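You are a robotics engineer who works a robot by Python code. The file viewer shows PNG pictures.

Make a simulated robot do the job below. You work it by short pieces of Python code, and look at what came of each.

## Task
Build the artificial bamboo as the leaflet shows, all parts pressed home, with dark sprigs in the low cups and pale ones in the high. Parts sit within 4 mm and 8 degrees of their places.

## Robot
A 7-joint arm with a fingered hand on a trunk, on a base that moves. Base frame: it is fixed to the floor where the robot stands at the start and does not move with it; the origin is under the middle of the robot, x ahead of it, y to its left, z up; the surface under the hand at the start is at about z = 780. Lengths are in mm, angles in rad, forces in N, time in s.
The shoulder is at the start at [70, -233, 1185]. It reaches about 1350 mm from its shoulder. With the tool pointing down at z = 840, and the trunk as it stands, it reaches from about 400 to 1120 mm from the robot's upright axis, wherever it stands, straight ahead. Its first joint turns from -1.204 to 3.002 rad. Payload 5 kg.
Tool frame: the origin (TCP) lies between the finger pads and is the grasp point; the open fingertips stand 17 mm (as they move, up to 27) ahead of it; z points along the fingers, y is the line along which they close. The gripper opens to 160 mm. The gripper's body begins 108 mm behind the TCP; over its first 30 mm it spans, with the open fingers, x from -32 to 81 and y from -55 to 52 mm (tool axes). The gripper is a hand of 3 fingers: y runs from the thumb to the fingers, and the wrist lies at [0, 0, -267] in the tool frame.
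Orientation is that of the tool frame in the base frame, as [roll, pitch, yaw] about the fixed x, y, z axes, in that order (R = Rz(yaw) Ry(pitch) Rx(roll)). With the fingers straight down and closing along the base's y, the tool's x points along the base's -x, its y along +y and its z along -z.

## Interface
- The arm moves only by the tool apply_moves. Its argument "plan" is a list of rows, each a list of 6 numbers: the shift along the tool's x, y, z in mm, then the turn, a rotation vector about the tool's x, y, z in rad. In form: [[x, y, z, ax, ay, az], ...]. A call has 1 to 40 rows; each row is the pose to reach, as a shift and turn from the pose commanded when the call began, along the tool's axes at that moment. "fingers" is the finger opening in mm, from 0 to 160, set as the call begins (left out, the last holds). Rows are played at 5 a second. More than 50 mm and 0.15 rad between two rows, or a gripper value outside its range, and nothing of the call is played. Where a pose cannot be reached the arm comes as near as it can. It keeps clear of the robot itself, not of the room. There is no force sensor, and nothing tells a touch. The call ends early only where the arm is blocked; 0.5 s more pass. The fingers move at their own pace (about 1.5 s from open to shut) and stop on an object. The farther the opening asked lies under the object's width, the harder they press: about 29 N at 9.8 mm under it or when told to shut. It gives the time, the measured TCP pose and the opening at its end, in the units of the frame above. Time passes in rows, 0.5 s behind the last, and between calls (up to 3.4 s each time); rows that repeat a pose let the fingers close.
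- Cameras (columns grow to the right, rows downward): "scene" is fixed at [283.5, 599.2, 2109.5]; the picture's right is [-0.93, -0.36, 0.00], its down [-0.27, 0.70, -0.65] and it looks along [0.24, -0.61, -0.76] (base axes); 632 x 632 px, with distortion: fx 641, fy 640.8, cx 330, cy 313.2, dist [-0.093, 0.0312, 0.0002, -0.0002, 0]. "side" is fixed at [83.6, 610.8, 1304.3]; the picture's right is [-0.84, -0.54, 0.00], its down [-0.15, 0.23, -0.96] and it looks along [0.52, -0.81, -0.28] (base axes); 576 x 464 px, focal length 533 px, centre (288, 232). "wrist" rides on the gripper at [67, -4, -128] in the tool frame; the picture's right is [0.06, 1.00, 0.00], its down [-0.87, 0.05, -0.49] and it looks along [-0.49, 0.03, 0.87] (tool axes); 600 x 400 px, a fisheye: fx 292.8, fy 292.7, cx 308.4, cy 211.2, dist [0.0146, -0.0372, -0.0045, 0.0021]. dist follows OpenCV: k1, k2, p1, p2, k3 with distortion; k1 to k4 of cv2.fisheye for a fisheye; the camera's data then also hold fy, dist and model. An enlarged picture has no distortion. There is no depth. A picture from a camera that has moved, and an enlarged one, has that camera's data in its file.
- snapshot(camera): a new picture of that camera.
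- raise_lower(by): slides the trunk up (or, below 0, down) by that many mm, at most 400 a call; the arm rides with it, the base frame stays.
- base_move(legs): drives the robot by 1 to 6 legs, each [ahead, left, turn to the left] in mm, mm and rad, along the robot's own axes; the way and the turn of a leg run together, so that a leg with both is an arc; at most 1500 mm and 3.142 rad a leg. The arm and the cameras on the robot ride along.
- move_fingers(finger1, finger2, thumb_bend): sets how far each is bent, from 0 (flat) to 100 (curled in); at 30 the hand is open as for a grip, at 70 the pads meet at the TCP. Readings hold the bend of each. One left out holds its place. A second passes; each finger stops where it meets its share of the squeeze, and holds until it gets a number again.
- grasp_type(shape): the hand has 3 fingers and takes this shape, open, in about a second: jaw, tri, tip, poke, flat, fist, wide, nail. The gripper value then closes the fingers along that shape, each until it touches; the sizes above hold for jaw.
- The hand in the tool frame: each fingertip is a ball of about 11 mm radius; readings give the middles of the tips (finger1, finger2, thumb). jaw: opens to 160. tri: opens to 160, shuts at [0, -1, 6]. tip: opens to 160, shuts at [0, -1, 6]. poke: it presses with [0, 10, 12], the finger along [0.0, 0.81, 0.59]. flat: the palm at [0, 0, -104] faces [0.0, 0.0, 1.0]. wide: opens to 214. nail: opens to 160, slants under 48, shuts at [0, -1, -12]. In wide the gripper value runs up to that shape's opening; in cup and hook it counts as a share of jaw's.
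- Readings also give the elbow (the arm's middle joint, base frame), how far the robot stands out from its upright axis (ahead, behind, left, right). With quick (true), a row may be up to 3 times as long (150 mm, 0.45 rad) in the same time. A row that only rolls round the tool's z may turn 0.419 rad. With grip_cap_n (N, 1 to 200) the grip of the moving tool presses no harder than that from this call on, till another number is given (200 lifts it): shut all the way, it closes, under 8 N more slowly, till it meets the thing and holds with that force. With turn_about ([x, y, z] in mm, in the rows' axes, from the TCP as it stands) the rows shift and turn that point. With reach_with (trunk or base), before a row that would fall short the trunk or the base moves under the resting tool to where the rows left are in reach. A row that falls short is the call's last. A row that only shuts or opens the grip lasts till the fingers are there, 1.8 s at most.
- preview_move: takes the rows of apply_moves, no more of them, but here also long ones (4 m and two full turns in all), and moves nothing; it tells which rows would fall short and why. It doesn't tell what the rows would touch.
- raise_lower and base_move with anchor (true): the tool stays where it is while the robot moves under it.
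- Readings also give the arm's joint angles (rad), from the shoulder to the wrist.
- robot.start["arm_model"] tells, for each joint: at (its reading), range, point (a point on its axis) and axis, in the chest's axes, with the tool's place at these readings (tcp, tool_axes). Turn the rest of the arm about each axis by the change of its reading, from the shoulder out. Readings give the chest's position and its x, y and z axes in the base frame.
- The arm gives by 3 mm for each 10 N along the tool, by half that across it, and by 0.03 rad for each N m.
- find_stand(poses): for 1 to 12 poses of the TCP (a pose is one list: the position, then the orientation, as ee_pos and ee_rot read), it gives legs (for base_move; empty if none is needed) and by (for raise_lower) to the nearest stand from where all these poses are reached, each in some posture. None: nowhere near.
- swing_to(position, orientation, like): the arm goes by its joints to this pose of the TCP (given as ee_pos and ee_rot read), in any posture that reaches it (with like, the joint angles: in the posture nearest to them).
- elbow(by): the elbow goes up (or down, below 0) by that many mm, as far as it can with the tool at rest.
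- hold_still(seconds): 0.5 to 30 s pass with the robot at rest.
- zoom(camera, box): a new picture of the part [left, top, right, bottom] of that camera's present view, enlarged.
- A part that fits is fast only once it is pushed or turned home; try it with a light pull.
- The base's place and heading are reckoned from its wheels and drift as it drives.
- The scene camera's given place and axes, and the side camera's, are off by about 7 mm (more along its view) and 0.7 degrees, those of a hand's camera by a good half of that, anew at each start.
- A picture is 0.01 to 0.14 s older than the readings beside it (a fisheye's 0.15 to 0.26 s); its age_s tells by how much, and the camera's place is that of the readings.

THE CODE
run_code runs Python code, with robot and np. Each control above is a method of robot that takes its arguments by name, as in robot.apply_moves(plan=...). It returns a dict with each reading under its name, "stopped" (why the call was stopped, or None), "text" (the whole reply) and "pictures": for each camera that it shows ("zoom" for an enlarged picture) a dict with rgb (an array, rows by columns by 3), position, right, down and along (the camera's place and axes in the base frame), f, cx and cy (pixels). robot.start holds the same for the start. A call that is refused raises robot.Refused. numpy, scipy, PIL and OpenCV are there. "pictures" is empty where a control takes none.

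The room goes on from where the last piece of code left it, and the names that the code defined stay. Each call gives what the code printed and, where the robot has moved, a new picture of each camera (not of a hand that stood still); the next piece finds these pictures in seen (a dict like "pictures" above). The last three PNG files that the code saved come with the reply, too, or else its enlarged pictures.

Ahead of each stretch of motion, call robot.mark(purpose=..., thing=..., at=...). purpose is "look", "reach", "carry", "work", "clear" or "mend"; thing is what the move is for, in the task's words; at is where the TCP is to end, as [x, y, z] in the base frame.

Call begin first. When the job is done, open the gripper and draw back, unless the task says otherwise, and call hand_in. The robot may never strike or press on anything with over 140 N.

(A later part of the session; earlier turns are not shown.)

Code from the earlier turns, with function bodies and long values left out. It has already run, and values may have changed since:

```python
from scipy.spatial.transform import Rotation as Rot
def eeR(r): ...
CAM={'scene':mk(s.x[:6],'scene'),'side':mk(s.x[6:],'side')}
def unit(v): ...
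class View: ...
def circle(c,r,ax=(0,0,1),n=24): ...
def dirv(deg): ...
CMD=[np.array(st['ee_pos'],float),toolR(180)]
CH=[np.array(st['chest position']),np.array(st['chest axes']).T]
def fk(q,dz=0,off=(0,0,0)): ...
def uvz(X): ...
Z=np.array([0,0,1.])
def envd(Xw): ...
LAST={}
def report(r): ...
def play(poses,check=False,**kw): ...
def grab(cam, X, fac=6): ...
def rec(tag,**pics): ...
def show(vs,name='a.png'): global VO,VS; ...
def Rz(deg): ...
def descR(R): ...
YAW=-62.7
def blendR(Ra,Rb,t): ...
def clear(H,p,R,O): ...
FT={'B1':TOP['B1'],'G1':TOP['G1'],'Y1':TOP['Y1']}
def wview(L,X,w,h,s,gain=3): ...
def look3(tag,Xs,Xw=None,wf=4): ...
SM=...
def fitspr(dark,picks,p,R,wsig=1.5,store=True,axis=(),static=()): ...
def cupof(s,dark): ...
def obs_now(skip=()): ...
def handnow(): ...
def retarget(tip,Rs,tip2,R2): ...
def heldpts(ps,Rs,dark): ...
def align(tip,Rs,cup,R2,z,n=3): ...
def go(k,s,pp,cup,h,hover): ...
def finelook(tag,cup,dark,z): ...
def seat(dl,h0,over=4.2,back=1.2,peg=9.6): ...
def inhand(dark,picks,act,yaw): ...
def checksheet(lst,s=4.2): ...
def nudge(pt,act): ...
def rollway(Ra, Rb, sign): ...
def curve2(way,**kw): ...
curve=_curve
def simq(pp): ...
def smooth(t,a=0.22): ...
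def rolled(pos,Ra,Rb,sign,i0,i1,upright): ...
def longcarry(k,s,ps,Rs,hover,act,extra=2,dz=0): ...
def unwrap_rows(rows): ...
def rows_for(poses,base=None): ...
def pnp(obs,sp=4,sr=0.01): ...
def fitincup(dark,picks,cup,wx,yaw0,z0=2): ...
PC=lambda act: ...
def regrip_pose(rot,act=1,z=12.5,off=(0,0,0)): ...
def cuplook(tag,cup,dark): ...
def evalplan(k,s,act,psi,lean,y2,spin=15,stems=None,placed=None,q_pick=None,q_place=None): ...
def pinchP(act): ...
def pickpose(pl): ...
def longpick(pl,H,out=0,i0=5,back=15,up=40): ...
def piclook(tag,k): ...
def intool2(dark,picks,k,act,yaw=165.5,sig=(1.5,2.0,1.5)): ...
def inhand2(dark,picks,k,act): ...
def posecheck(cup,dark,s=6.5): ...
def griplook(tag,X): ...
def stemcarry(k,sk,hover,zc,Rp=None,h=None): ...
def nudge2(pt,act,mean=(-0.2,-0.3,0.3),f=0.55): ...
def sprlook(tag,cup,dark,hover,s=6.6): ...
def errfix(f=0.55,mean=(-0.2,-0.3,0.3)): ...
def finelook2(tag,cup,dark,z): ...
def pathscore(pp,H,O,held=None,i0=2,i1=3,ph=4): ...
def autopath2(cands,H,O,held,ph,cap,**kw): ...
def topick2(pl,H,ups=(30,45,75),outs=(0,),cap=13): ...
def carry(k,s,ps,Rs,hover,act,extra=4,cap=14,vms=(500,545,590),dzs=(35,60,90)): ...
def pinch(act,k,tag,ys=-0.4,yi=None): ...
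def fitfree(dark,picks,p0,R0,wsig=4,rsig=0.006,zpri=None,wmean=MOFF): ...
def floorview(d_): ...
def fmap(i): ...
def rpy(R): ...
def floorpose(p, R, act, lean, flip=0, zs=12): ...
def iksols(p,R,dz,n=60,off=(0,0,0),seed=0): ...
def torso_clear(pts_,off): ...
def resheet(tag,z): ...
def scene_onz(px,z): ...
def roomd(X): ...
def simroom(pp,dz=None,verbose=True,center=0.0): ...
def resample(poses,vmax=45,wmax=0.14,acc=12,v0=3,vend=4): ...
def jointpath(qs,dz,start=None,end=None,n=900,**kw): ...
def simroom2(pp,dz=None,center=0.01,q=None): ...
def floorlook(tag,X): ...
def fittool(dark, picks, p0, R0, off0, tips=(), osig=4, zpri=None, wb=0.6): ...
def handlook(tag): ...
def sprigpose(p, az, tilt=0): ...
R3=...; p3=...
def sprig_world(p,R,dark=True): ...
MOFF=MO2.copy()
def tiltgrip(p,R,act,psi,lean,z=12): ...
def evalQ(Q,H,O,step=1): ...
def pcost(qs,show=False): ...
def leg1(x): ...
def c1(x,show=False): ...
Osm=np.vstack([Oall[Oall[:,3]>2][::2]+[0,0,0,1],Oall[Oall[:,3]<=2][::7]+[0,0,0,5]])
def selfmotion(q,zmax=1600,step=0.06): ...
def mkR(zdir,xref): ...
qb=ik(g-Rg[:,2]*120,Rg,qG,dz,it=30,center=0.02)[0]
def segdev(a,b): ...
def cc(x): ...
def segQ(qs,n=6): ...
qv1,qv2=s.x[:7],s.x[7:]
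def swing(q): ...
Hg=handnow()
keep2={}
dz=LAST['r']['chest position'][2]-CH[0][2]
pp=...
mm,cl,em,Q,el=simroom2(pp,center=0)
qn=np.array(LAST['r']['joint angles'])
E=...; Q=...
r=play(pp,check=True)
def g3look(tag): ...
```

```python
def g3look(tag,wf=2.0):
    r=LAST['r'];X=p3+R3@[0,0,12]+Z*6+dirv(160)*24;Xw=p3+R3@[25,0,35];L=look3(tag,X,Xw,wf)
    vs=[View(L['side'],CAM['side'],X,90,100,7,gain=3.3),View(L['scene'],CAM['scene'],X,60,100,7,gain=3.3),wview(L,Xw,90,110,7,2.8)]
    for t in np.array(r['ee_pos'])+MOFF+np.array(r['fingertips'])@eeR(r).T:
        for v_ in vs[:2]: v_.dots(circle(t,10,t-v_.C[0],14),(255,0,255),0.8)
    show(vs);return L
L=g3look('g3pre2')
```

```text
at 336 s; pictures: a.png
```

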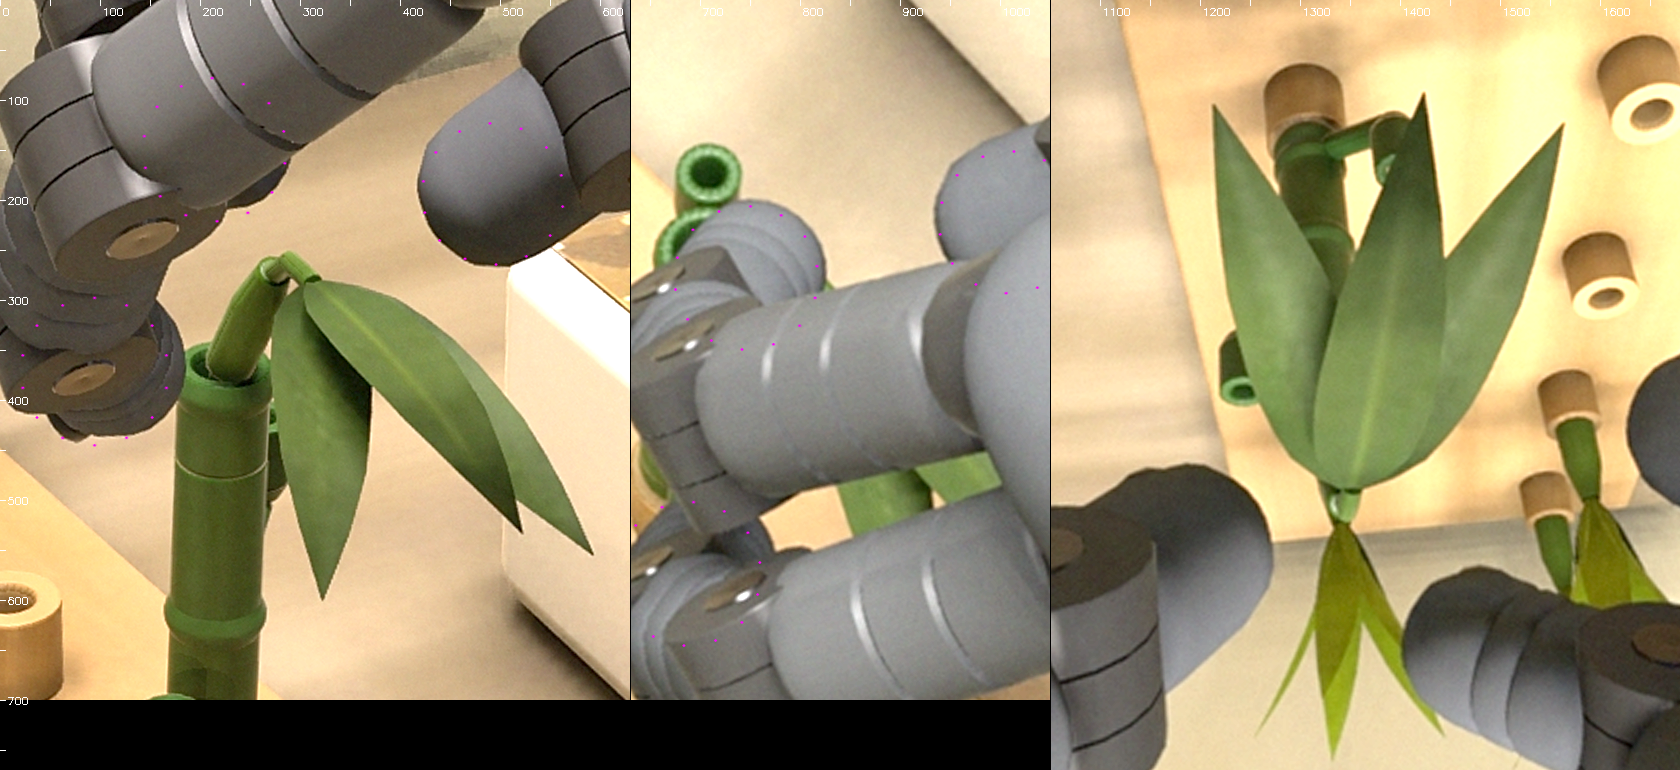

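```python
pl_,Rl,p4,R4,off=fittool(True,{'top':[(273,270),(1342,508)],'sh':[(227,366)],'L':[(323,600),(1564,123)],'M':[(522,532),(1424,92)],'R':[(594,555),(1213,104)]},p3,R3,MOFF,tips=[(2,(491,192)),(1,(751,272)),(2,(1008,220))],osig=2.5)
print('vs before',(p4-p3).round(1),descR(R4),descR(R3))
pt=pl_+Rl@[0,0,12];print('pinch point in tool',pt.round(1),'want',pinchP(-1)+[0,0,45])
r=LAST['r'];print('ee-cmd',np.array(r['ee_pos'])-CMD[0])
```

```text
res [ 0.7  0.2  1.1 -1.1  0.6 -1.3 -0.4 -0.3  0.2 -0.  -0.  -0.  -0.5  0.1 -0.8  0.1 -0.4  0.   0.6  2.1 -0.6  1.   0.3  0.3] hand offset [ 5.3 -2.  -1.6] 
   world [647.1  57.5 883.2] axis [-0.53  0.16  0.83] sd [0.8 0.7 0.9] 
   in tool [-7.9 -0.8 60.6] axis [-0.05  0.05 -1.  ]
vs before [ 0.8 -1.5 -1.8] yaw 156.2 tilt (x,y) deg [-30.4   8.9] yaw 156.7 tilt (x,y) deg [-30.7   9.1]
pinch point in tool [-8.5 -0.2 48.6] want [-7.5 -0.4 49. ]
ee-cmd [-0.35 -0.33  0.13]
at 336 s; pictures: none, as the robot has not moved
```

```python
c=CMD[0].copy();R=CMD[1];d=R@(pt-pinchP(-1));lat=d-R[:,2]*(d@R[:,2])
robot.mark(purpose='mend',thing='dark sprig',at=[float(x) for x in c+d])
r=play([(c+lat*min(1,2*f)+(d-lat)*f,R) for f in (0.12,0.36,0.62,0.82,0.94,1.0)])
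p3,R3=p4,R4
L=g3look('g3at')
```

```text
t 337.6 pos [627.3, 64.9, 893.5] -cmd [-0.5  0.3  0.2] mrad [ 1. -1. -4.] gap 53.7 q [ 1.97 -0.14 -2.17  2.15 -1.18 -0.53  2.31] elbow [  39.  543. 1487.] chest z 1291.0
at 338 s; pictures: scene, wrist, side, a.png
```

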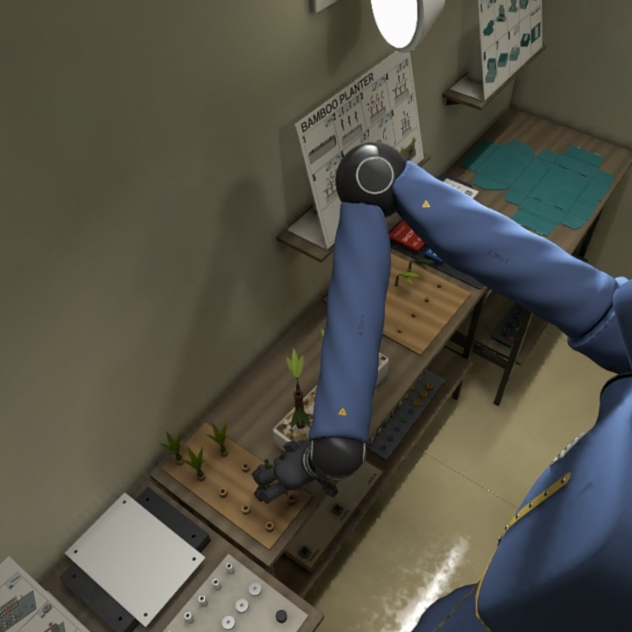

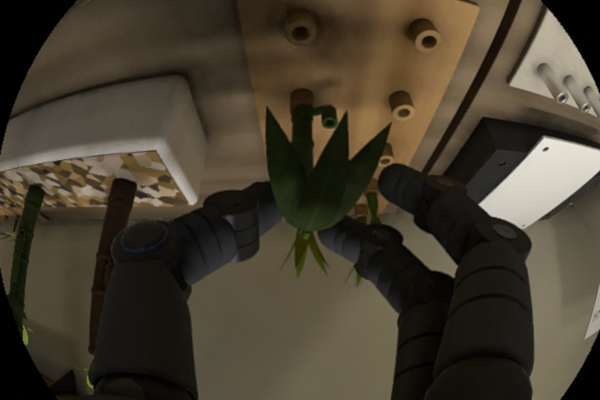

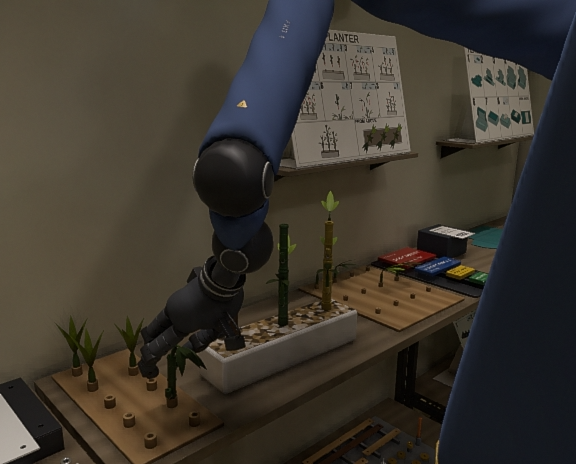

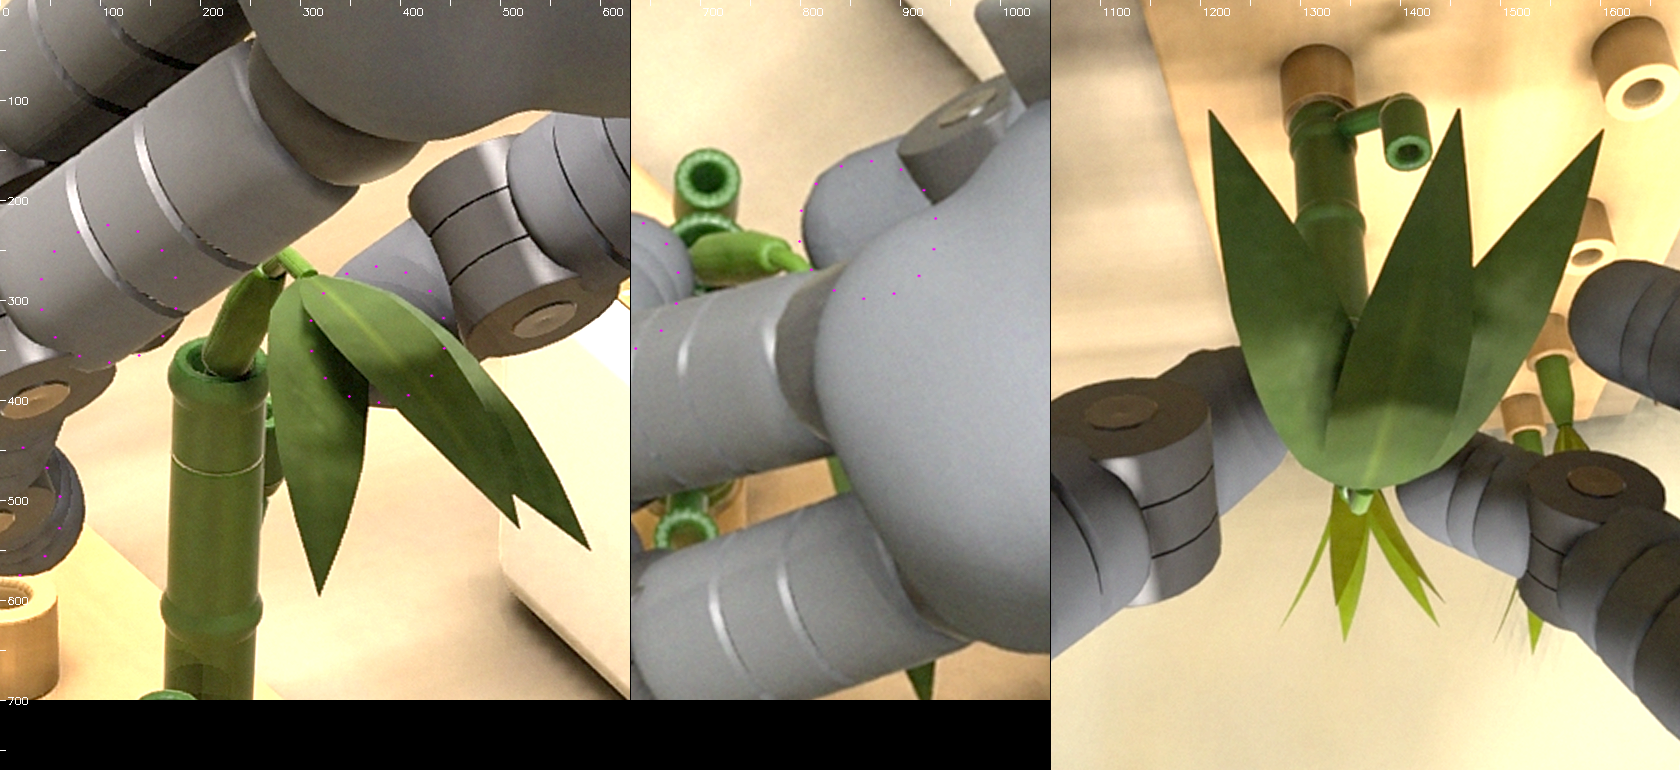

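```python
pl_,Rl,p4,R4,off=fittool(True,{'top':[(269,266),(768,250),(1354,497)],'sh':[(223,362),(703,252)],'L':[(319,596),(1603,129)],'M':[(519,528),(1459,108)],'R':[(591,551),(1209,110)]},p3,R3,MOFF,tips=[(2,(377,337)),(2,(870,226))],osig=2.5)
print('vs before',(p4-p3).round(1),descR(R4))
pt=pl_+Rl@[0,0,12];print('pinch point in tool',pt.round(1),'want',pinchP(-1))
```

```text
res [-0.1  0.3  1.  -0.8  1.4 -0.9 -0.3 -1.1  1.2 -0.  -0.6 -0.   0.5  0.  -0.3  0.  -0.7  0.1 -1.3  0.1 -1.  -0.   0.8  1.7  0.   0.7] hand offset [ 5.1 -2.3 -1.9] 
   world [647.8  57.3 882.6] axis [-0.53  0.15  0.83] sd [0.6 0.6 0.8] 
   in tool [-7.8 -1.2 16.8] axis [-0.05  0.05 -1.  ]
vs before [ 0.7 -0.1 -0.6] yaw 156.4 tilt (x,y) deg [-30.5   8.8]
pinch point in tool [-8.4 -0.6  4.9] want [-7.5 -0.4  4. ]
at 338 s; pictures: none, as the robot has not moved
```

```python
p3,R3=p4,R4
c=CMD[0].copy();R=CMD[1];play([(c+R@np.array([-0.9,-0.2,0.8]),R)])
kw={'finger2':74.0,'thumb_bend':71.6}
r=robot.move_fingers(**kw);LAST['r']=r;T=np.array(r['fingertips']);print(r['fingertips'],r['bend'],'sum',round(T[1,1]-T[2,1],1))
L=g3look('g3pinch')
```

```text
t 338.0 pos [628.3, 64.2, 892.8] -cmd [-0.5  0.1 -0.4] mrad [ 1. -1. -4.] gap 53.7 q [ 1.97 -0.14 -2.17  2.14 -1.17 -0.52  2.31] elbow [  39.  541. 1486.] chest z 1291.0 
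[[15.4, 47.4, 7.0], [-14.9, 9.9, 4.5], [-0.7, -9.4, 5.3]] [52.0, 71.0, 70.0] sum 19.3
at 339 s; pictures: scene, wrist, side, a.png
```

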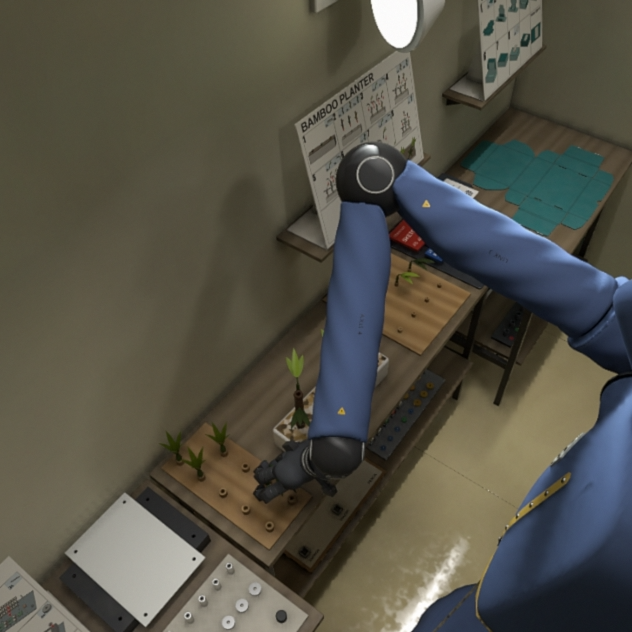

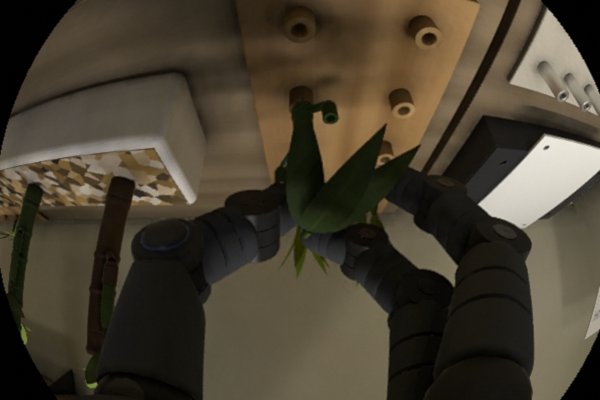

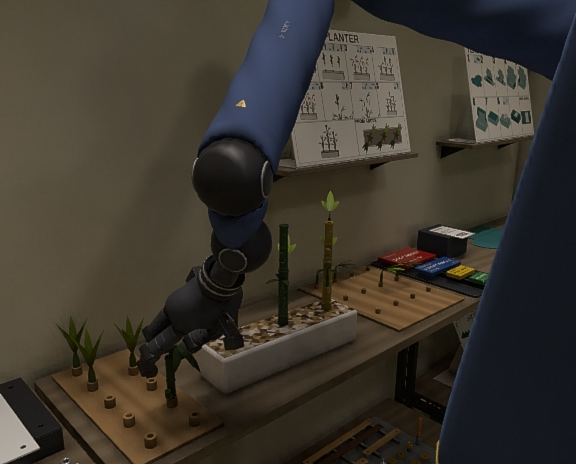

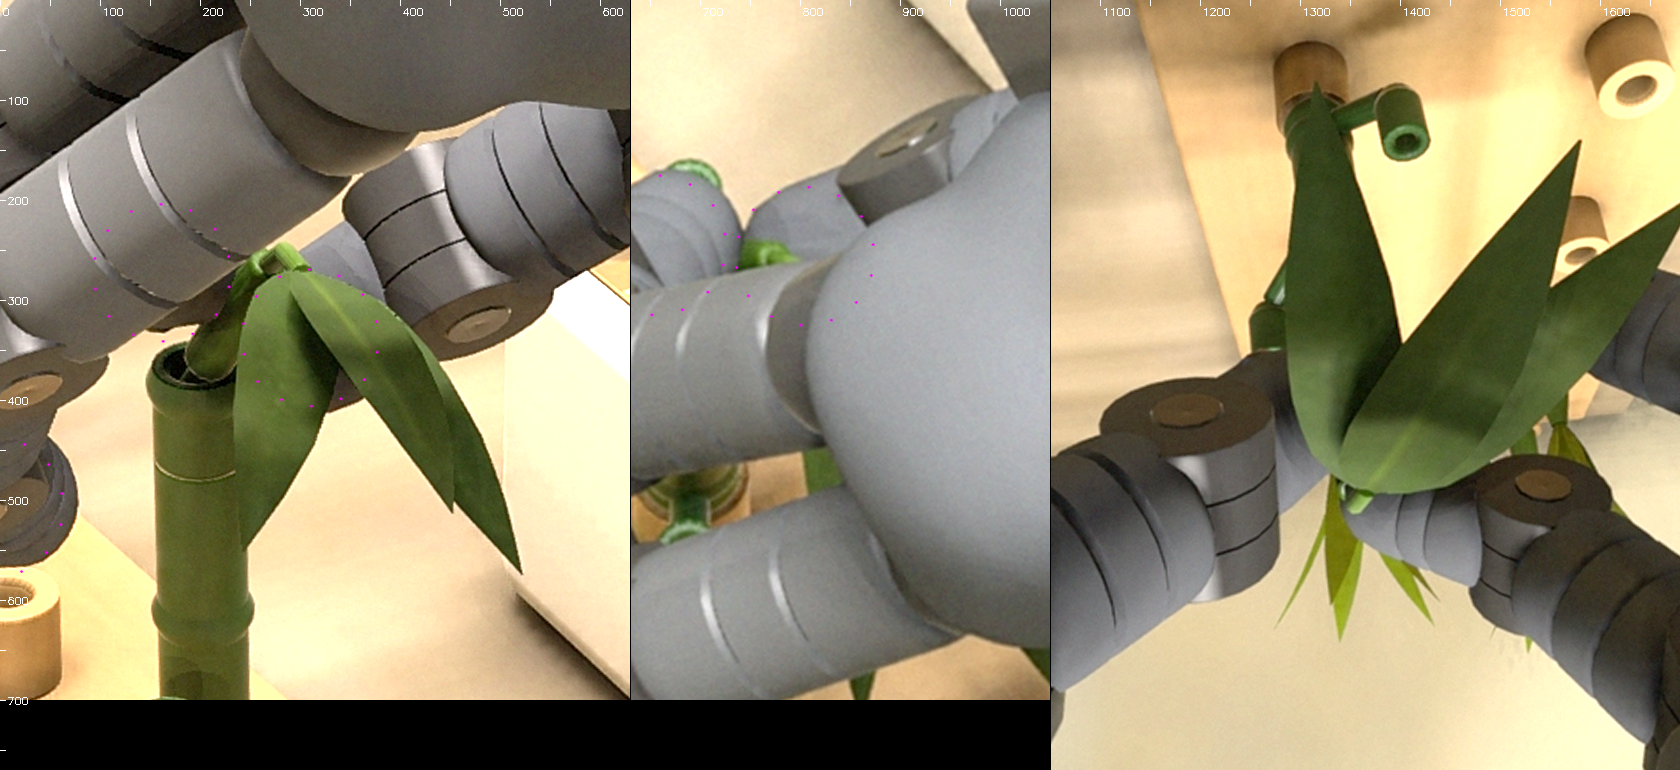

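```python
pl_,Rl,p4,R4,off=fittool(True,{'top':[(262,257),(1352,497)],'sh':[(208,357)],'L':[(244,551)],'M':[(453,512),(1580,140)],'R':[(521,573),(1316,82)]},p3,R3@Rz(-14),MOFF,osig=2.5)
pt=pl_+Rl@[0,0,12];print('pinch point in tool',pt.round(1),descR(R4))
MOFF=np.array([4.8,-1.4,0.0])
Rs=CMD[1]@Rl;ps=CMD[0]+MOFF+CMD[1]@pl_;tip=ps+Rs@SM[True]['tip']
cup=cupof('G2',1);hover=7
h,Rh=retarget(tip,Rs,cup+Z*hover,Rz(YAW+180));held=heldpts(ps,Rs,True);H=handnow();O=obs_now()
hs=h-Z*(hover+10)
print('seated: hand',round(clear(H,hs+MOFF,Rh,O),1),'overtravel',round(clear(H,hs+MOFF-Z*3,Rh,O),1),'env',round((envd(hs+H[:,:3]@Rh.T)-H[:,3]).min()),'axis',Rh[:,2])
C=hs+MOFF+H[:,:3]@Rh.T;D=np.linalg.norm(C[:,None]-O[None,:,:3],axis=2)-H[:,3:4]-O[None,:,3];print([(i,round(D[i].min(),1)) for i in range(len(H)) if D[i].min()<12])
print('pinch line az',np.degrees(np.arctan2(*(Rh@[-15,19.6,0])[[1,0]])))
```

```text
res [ 2.   0.6  0.4 -0.3 -0.8 -0.5 -0.5 -0.2 -0.  -0.   0.4 -0.2 -0.1  0.  -0.8  0.4] hand offset [ 4.   0.3 -0.5] 
   world [647.3  61.8 884.9] axis [-0.56  0.06  0.83] sd [0.9 0.7 0.7] 
   in tool [-7.3  1.5 14.9] axis [-0.05 -0.05 -1.  ]
pinch point in tool [-7.9  0.9  2.9] yaw 143.1 tilt (x,y) deg [-31.9   3.3]
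seated: hand 2.9 overtravel 0.8 env 178 axis [-0.   -0.07 -1.  ]
[(10, np.float64(2.9)), (11, np.float64(9.3)), (20, np.float64(5.1))]
pinch line az 5.181818190642
at 339 s; pictures: none, as the robot has not moved
```

```python
dz=LAST['r']['chest position'][2]-CH[0][2]
c=CMD[0].copy();R=CMD[1];ax=Rs[:,2];e=dirv(YAW+180);O=obs_now(['G3'])
cands=[]
for zc in h[2]+np.array([25,40,60]):
    for x1_ in (600,570):
        for y1 in (45,20):
            way=[(c+unit(ax+Z*0.4)*24,R),(np.array([x1_,y1,zc-35]),blendR(R,Rh,0.45)),(np.r_[h[:2]+e[:2]*70,zc+5],blendR(R,Rh,0.9)),(h+Z*27+e*14,Rh),(h+Z*13,Rh),(h,Rh)]
            cands.append((way,[12,60,45,12,7]))
pp,m=autopath2(cands,H,O,held,4,16,v0=2.5,vend=3)
mm,cl,em,Q,el=simroom2(pp,center=0);print(len(pp),m,round(mm,2),round(cl),em,Q[-1].round(2))
print('hand',[round(clear(H,p+MOFF,R_,O)) for p,R_ in pp],'\nheld',[round(clear(held,p+MOFF,R_,O)) for p,R_ in pp])
print([ (p-c).round().tolist() for p,_ in pp[:4]])
```

```text
rows 14 hand 3.6 at 13 env 180 at 13 held 16.4 at 11
14 3.6142378990117123 0.25 83 1.0704651466544147e-12 [ 2.13  0.45 -2.06  2.1  -1.21  0.31  2.13]
hand [29, 22, 10, 14, 21, 36, 47, 57, 74, 54, 27, 9, 4, 4] 
held [81, 66, 45, 32, 28, 24, 48, 74, 69, 60, 34, 16, 11, 6]
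[[-3.0, 0.0, 8.0], [-11.0, 0.0, 26.0], [-23.0, -4.0, 55.0], [-37.0, -10.0, 93.0]]
at 339 s; pictures: none, as the robot has not moved
```

```python
best=None
for zc in h[2]+np.array([25,45]):
    for x1_,y1,z1 in ((600,75,990),(620,70,990),(590,90,1000),(575,80,1000),(610,60,1010),(560,70,980)):
        for fr in (0.3,0.5,0.7):
            way=[(c+unit(ax+Z*0.5)*24+np.array([0,3,0]),R),(np.array([x1_,y1,z1]),blendR(R,Rh,fr)),(np.r_[h[:2]+e[:2]*70,zc+5],blendR(R,Rh,0.95)),(h+Z*27+e*14,Rh),(h+Z*13,Rh),(h,Rh)]
            pq=curve(way,rad=[12,60,45,12,7],v0=2.5,vend=3,wmax=0.13,acc=9)
            sc=min(pathscore(pq,H,O,held,i0=0,i1=5,ph=4),22)*1.5-len(pq)
            if best is None or sc>best[0]: best=(sc,pq,(zc,x1_,y1,z1,fr))
pp=best[1];mm,cl,em,Q,el=simroom2(pp,center=0);print(best[0],best[2],len(pp),round(mm,2),round(cl),em,Q[-1].round(2))
hc=[round(clear(H,p+MOFF,R_,O)) for p,R_ in pp];print('hand',hc,'\nheld',[round(clear(held,p+MOFF,R_,O)) for p,R_ in pp])
print([ (p-c).round().tolist() for p,_ in pp[:4]])
assert min(hc[:-4])>14 and mm>0.1
robot.mark(purpose='carry',thing='dark sprig',at=[float(x) for x in h-Z*(hover+10)])
r=play(pp,check=True);print(r['fingertips'])
L=sprlook('hov03b',cup,True,hover)
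```

```text
2.453034258736114 (np.float64(1082.3065367188021), 590, 90, 1000, 0.3) 19 0.23 81 8.861350220640869e-13 [ 2.12  0.46 -2.05  2.1  -1.22  0.3   2.13]
hand [30, 25, 22, 23, 33, 38, 36, 31, 20, 35, 42, 59, 75, 64, 39, 19, 6, 4, 4] 
held [82, 73, 64, 60, 60, 56, 51, 39, 17, 26, 53, 71, 71, 70, 46, 26, 14, 11, 6]
[[-3.0, 1.0, 6.0], [-8.0, 4.0, 20.0], [-16.0, 9.0, 42.0], [-25.0, 15.0, 66.0]]
t 343.5 pos [573.1, -157.7, 1037.1] -cmd [ 0.4 -0.  -0.2] mrad [-3.  1.  2.] gap 42.4 q [ 2.12  0.45 -2.04  2.11 -1.22  0.3   2.14] elbow [ 367.  475. 1553.] chest z 1292.1 
[[15.4, 47.4, 7.0], [-14.9, 9.9, 4.5], [0.7, -9.3, 4.0]]
at 343 s; pictures: scene, wrist, side, a.png
```

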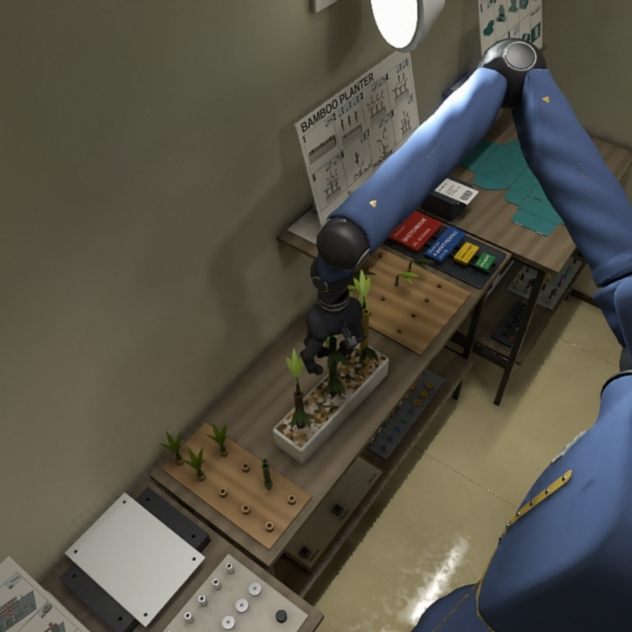

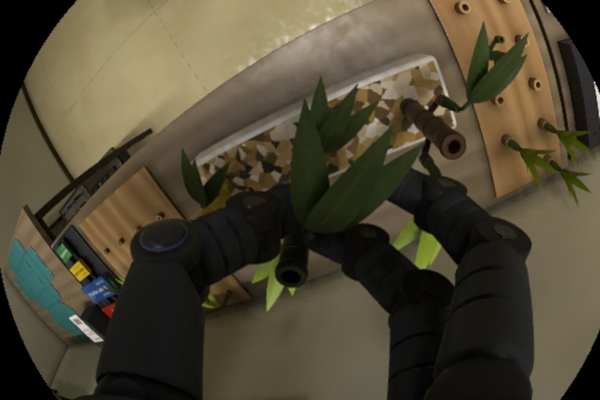

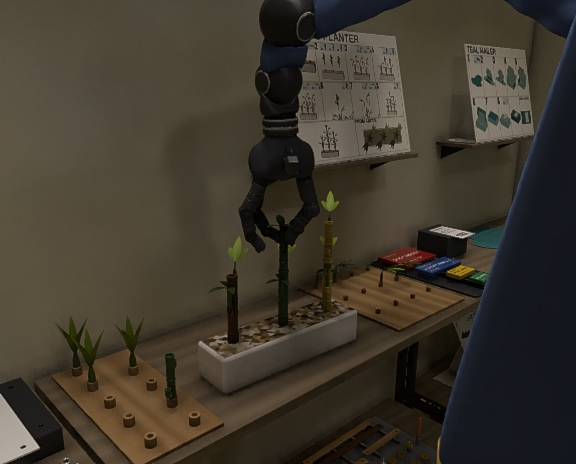

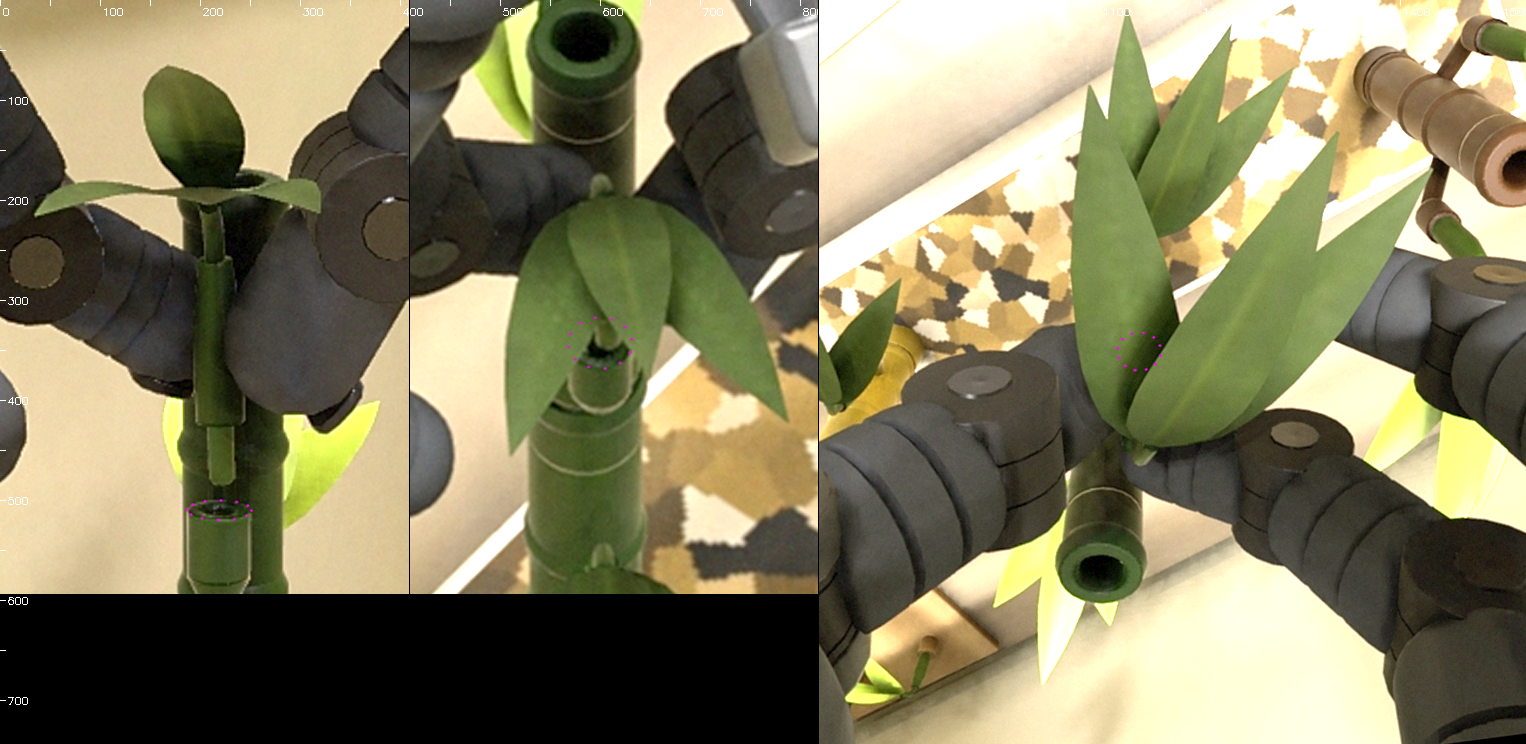

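```python
p0=cup+Z*hover-SM[True]['tip']
p2,R2=fitspr(True,{'tip':[(222,484),(610,343)],'sh':[(220,423)],'top':[(213,261),(1137,447)],'L':[(35,216),(511,456),(1428,169)],'R':[(320,213),(788,421),(1089,85)],'M':[(1337,131)]},p0,Rz(YAW+180),wsig=4,store=False,static=[(FT['G2'],(1101,571)),(FT['B1'],(1517,174))])
tip=p2+R2@SM[True]['tip'];print('tip-cup',tip-cup)
def pegzoom(L,cup,z=3):
    vs=[View(L['side'],CAM['side'],cup+Z*(z+5),26,34,18,gain=4.5),View(L['scene'],CAM['scene'],cup+Z*(z+5),26,34,18,gain=4.5)]
    for v in vs: v.circ(cup,5,(255,0,255),n=12)
    return vs
vs=pegzoom(L,cup)
for v in vs: v.circ(tip,2,(255,0,0),n=8)
show(vs)
```

```text
res {'top4': [0.0, -1.7], 'static12': [-1.4, 2.5]} wrist shift [ 1.7 -0.5  0.9]
   tip [ 580.63 -160.94 1011.7 ] +- [0.22 0.26 0.21] yaw 119.1 tilt (x,y) deg [2.2 0.1]
tip-cup [-2.88  3.56  5.78]
at 343 s; pictures: a.png
```

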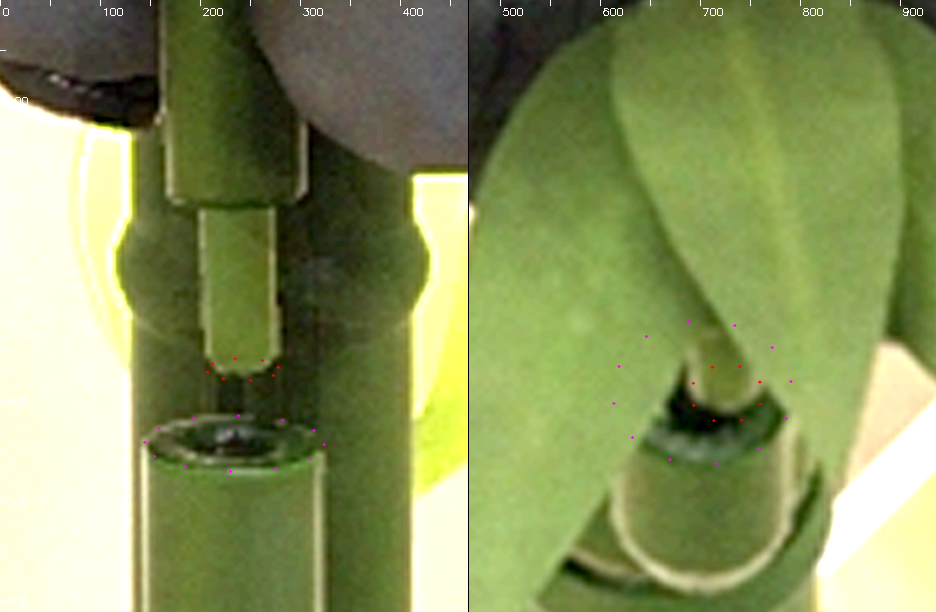

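```python
L=sprlook('hov03b',cup,True,hover)
pl2,Rl2,p4,R4,off=fittool(True,{'tip':[(222,484),(610,343)],'sh':[(220,423)],'top':[(213,261),(1137,447)],'L':[(35,216),(511,456),(1428,169)],'R':[(320,213),(788,421),(1089,85)],'M':[(1337,131)]},p2,R2,MOFF,osig=4)
print('pinch pt',(pl2+Rl2@[0,0,12]).round(1),'before',(pl_+Rl@[0,0,12]).round(1),np.degrees(Rot.from_matrix(Rl2@Rl.T).as_rotvec()).round(1))
r=LAST['r'];X=cup+Z*30
vs=[View(L['side'],CAM['side'],X,70,60,10,gain=4.5),View(L['scene'],CAM['scene'],X,70,60,10,gain=4.5)]
for t in np.array(r['ee_pos'])+off+np.array(r['fingertips'])@eeR(r).T:
    for v_ in vs: v_.dots(circle(t,10,t-v_.C[0],20),(255,0,255),1)
show(vs)
```

```text
res [ 0.1 -0.1 -0.6 -0.4  0.1 -0.   0.6 -0.7 -0.  -0.9  0.2  0.5 -0.1  0.2  1.  -0.2 -0.2  0.2 -0.2  0.3 -0.7  0.3 -0.2  0.6] hand offset [ 2.   0.3 -0.9] 
   world [ 581.1 -161.2 1021.4] axis [0.04 0.   1.  ] sd [0.7 0.7 0.8] 
   in tool [-6.   2.7 15. ] axis [-0.08 -0.02 -1.  ]
pinch pt [-6.9  2.4  3.1] before [-7.9  0.9  2.9] [ 1.4  1.3 -1.8]
at 343 s; pictures: a.png
```

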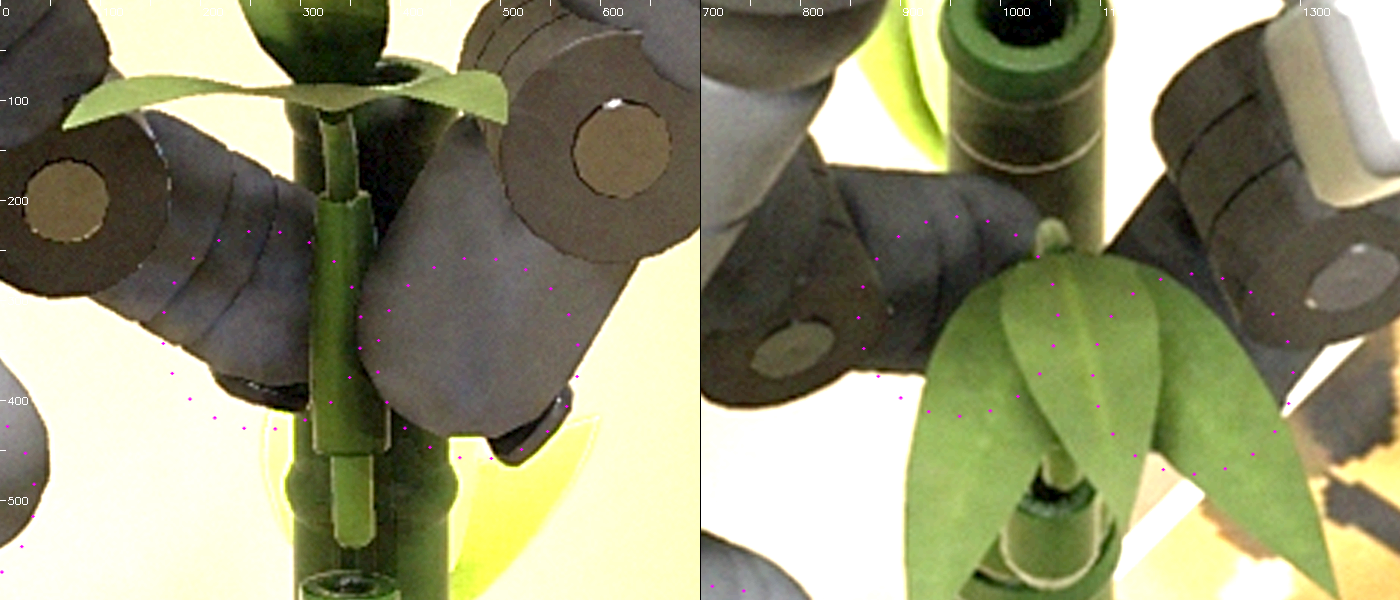

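```python
r=LAST['r'];t0=np.array(r['ee_pos']);Rt=eeR(r);T=np.array(r['fingertips']);X=t0+Rt@[0,0,-5]
Lw=rec('w',wrist=grab('wrist',X,3),side=grab('side',cup+Z*30,6),scene=grab('scene',cup+Z*30,6))
v=wview(Lw,X,90,70,9,5)
for t in t0+T@Rt.T: v.dots(circle(t,9.8,t-v.C[0],24),(255,0,255),1)
Hh=handnow()
vs=[View(Lw['side'],CAM['side'],cup+Z*40+np.array([15,8,0]),110,70,8,gain=5)]
for i in (0,3,10,13,20,23):
    t=t0+MOFF+Z*1.2+Rt@Hh[i,:3];vs[0].dots(circle(t,Hh[i,3],t-vs[0].C[0],20),(255,0,255),1)
    t=t0+Rt@Hh[i,:3];v.dots(t[None],(0,255,255),2)
v.dots(np.array([t0+Rt@(pl2+Rl2@[0,0,z]) for z in (0,12,26.4)]),(255,0,0),1.5)
v.dots(np.array([t0+Rt@(pinchP(-1)+Rl2@[0,0,z-12]) for z in (0,12,26.4)]),(255,255,0),1.5)
show([v]+vs)
```

```text
at 343 s; pictures: a.png
```

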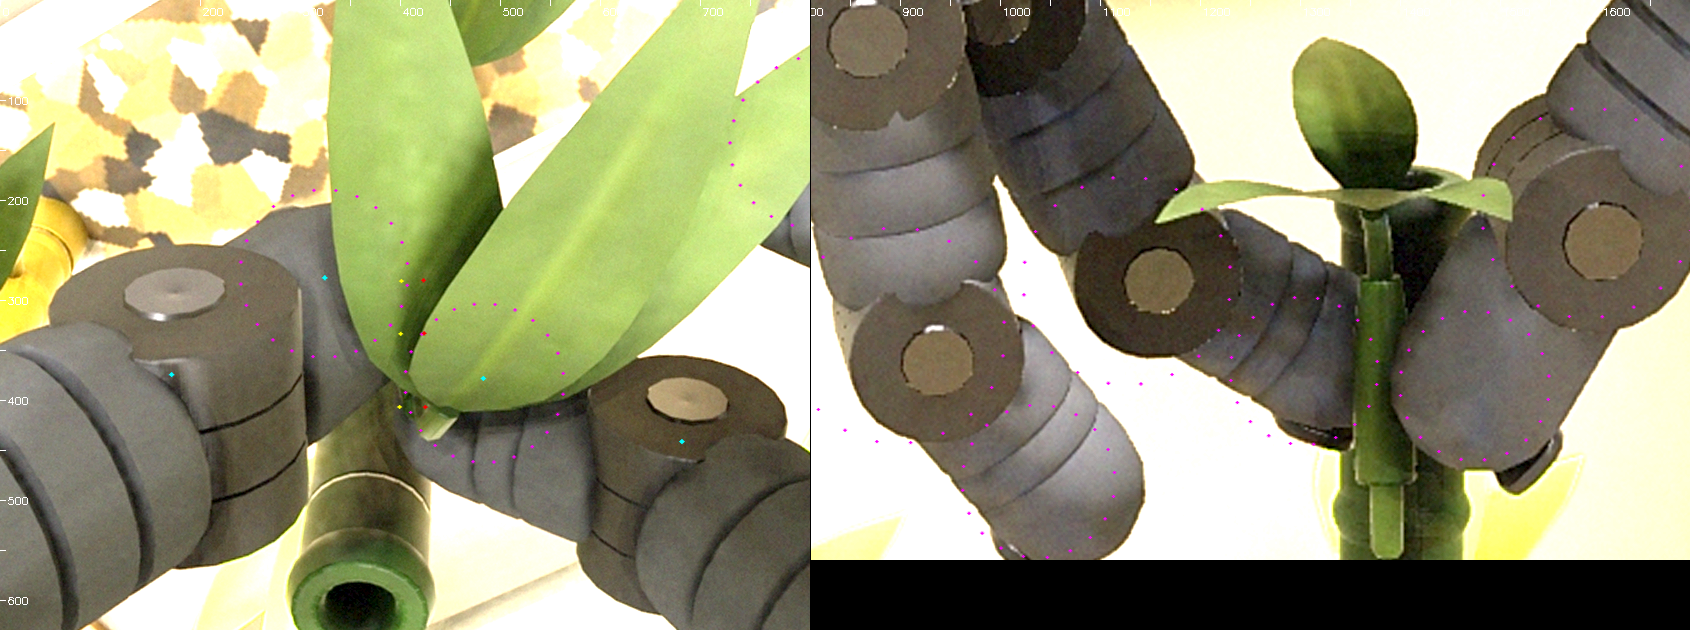

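```python
MOFF=np.array([3.5,-1.2,0.8])
R2t=Rz(118.5)
pp=align(tip,R2,cup,R2t,2.2,3);r=play(pp);print(r['fingertips'])
def peglook(tag,cup,dark,z):
    e=dirv(YAW+180*dark);X=cup+Z*(z+30)+e*18;L=look3(tag,X,cup+Z*(z+38)+e*22,2.2);p=cup+Z*z-SM[dark]['tip']
    vs=[View(L['side'],CAM['side'],X,54,86 if dark else 104,7.5 if dark else 6.5,gain=3.5),View(L['scene'],CAM['scene'],X,54,86 if dark else 104,7.5 if dark else 6.5,gain=3.5)]
    for v in vs: v.dots(np.array([p+Rz(YAW+180*dark)@SM[dark][n_] for n_ in ('L','R','M','top')]),(255,0,0),1.3)
    v2=[View(L['side'],CAM['side'],cup+Z*(z+6),22,36,18,gain=4.5),View(L['scene'],CAM['scene'],cup+Z*(z+6),22,36,18,gain=4.5)]
    for v in v2: v.circ(cup,5,(255,0,255),n=12).circ(cup+Z*z,2,(255,0,0),n=8).circ(p,3.75,(255,0,0),n=10)
    show(vs+v2);return L
L=peglook('al03',cup,True,2.2)
```

```text
t 344.3 pos [574.5, -162.1, 1031.5] -cmd [-0.1 -0.9 -2. ] mrad [ 4.  2. -3.] gap 42.4 q [ 2.12  0.47 -2.04  2.13 -1.21  0.26  2.16] elbow [ 372.  474. 1546.] chest z 1292.0 
[[15.4, 47.4, 7.0], [-14.9, 9.9, 4.5], [0.7, -9.3, 4.0]]
at 344 s; pictures: scene, wrist, side, a.png
```

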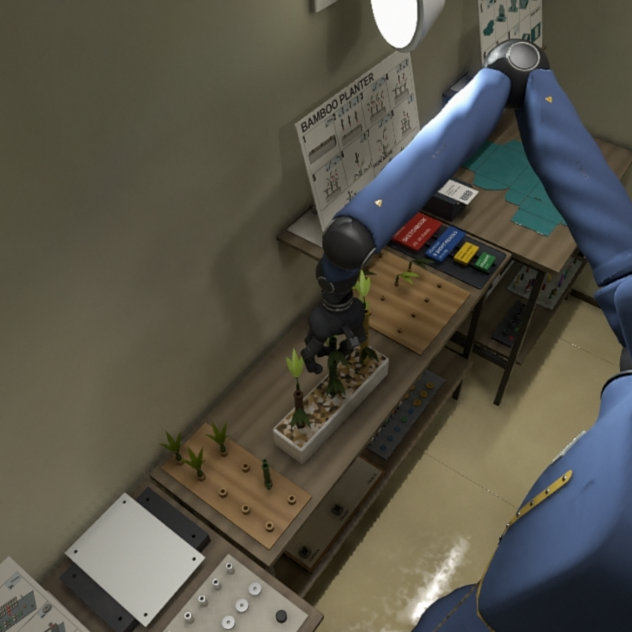

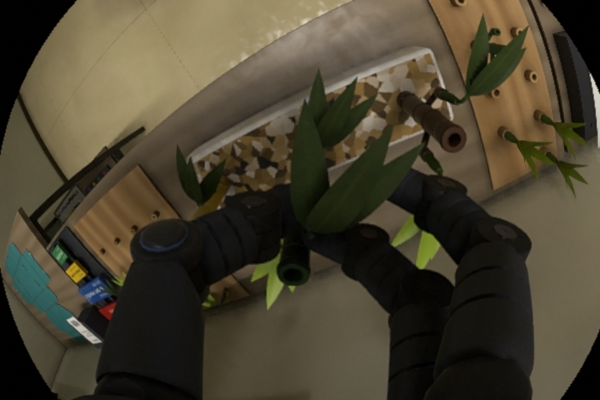

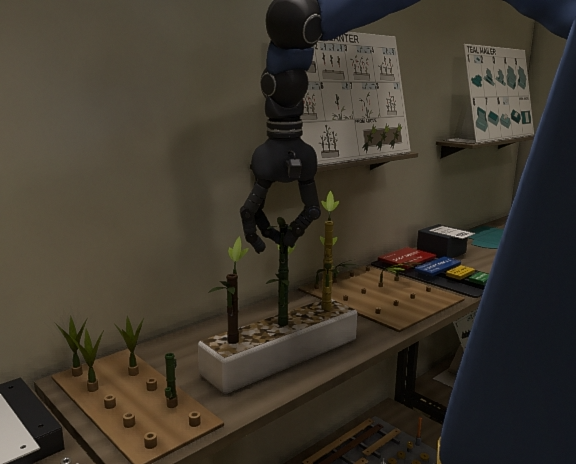

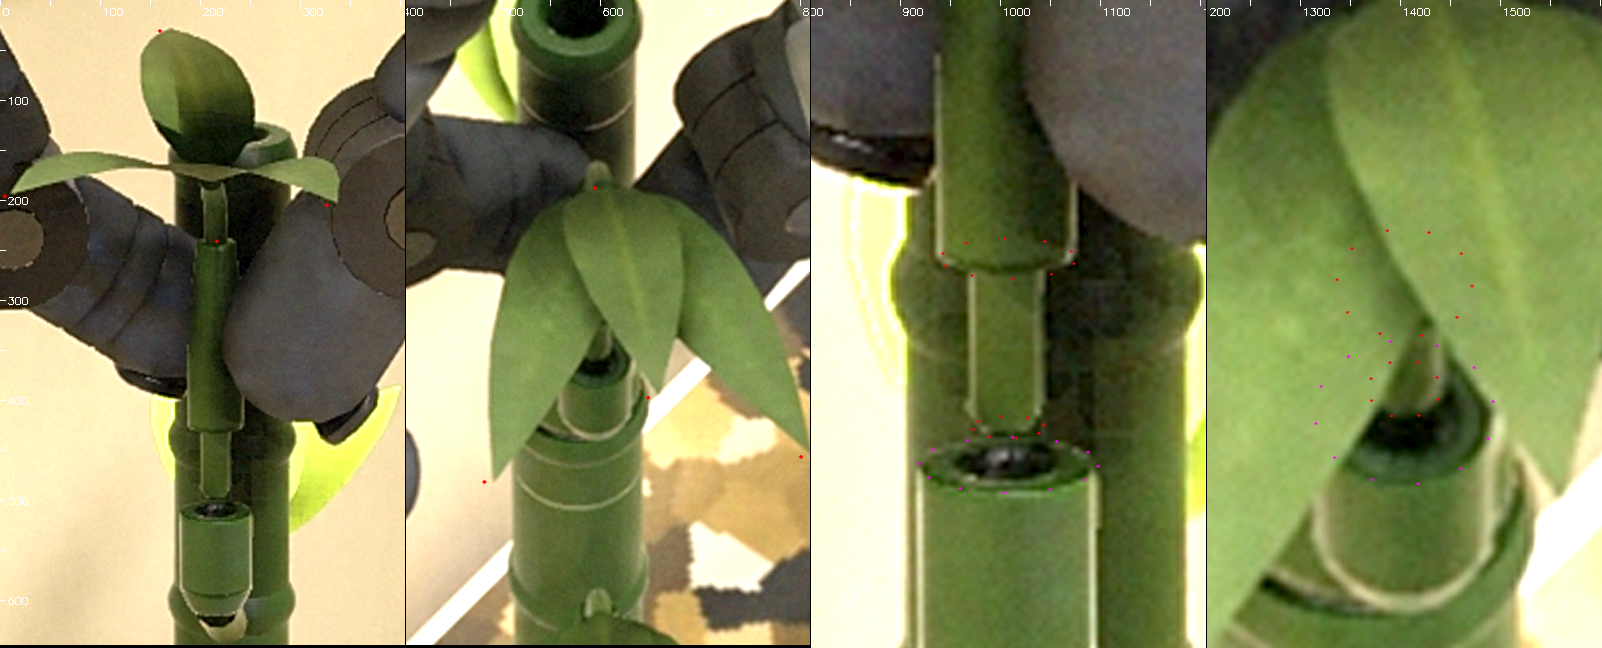

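```python
c=CMD[0].copy();R=CMD[1]
r=play([(c-Z*z,R) for z in (1.8,3.6,5.5,7.3)]);print(r['fingertips'])
L=peglook('in03',cup,True,-5.1)
```

```text
t 345.5 pos [573.7, -160.4, 1027.0] -cmd [-0.9  0.8  0.8] mrad [ 4.  2. -3.] gap 42.4 q [ 2.12  0.47 -2.05  2.13 -1.2   0.25  2.17] elbow [ 368.  475. 1548.] chest z 1293.0 
[[15.4, 47.4, 7.0], [-14.9, 9.9, 4.5], [0.7, -9.3, 4.0]]
at 346 s; pictures: scene, wrist, side, a.png
```

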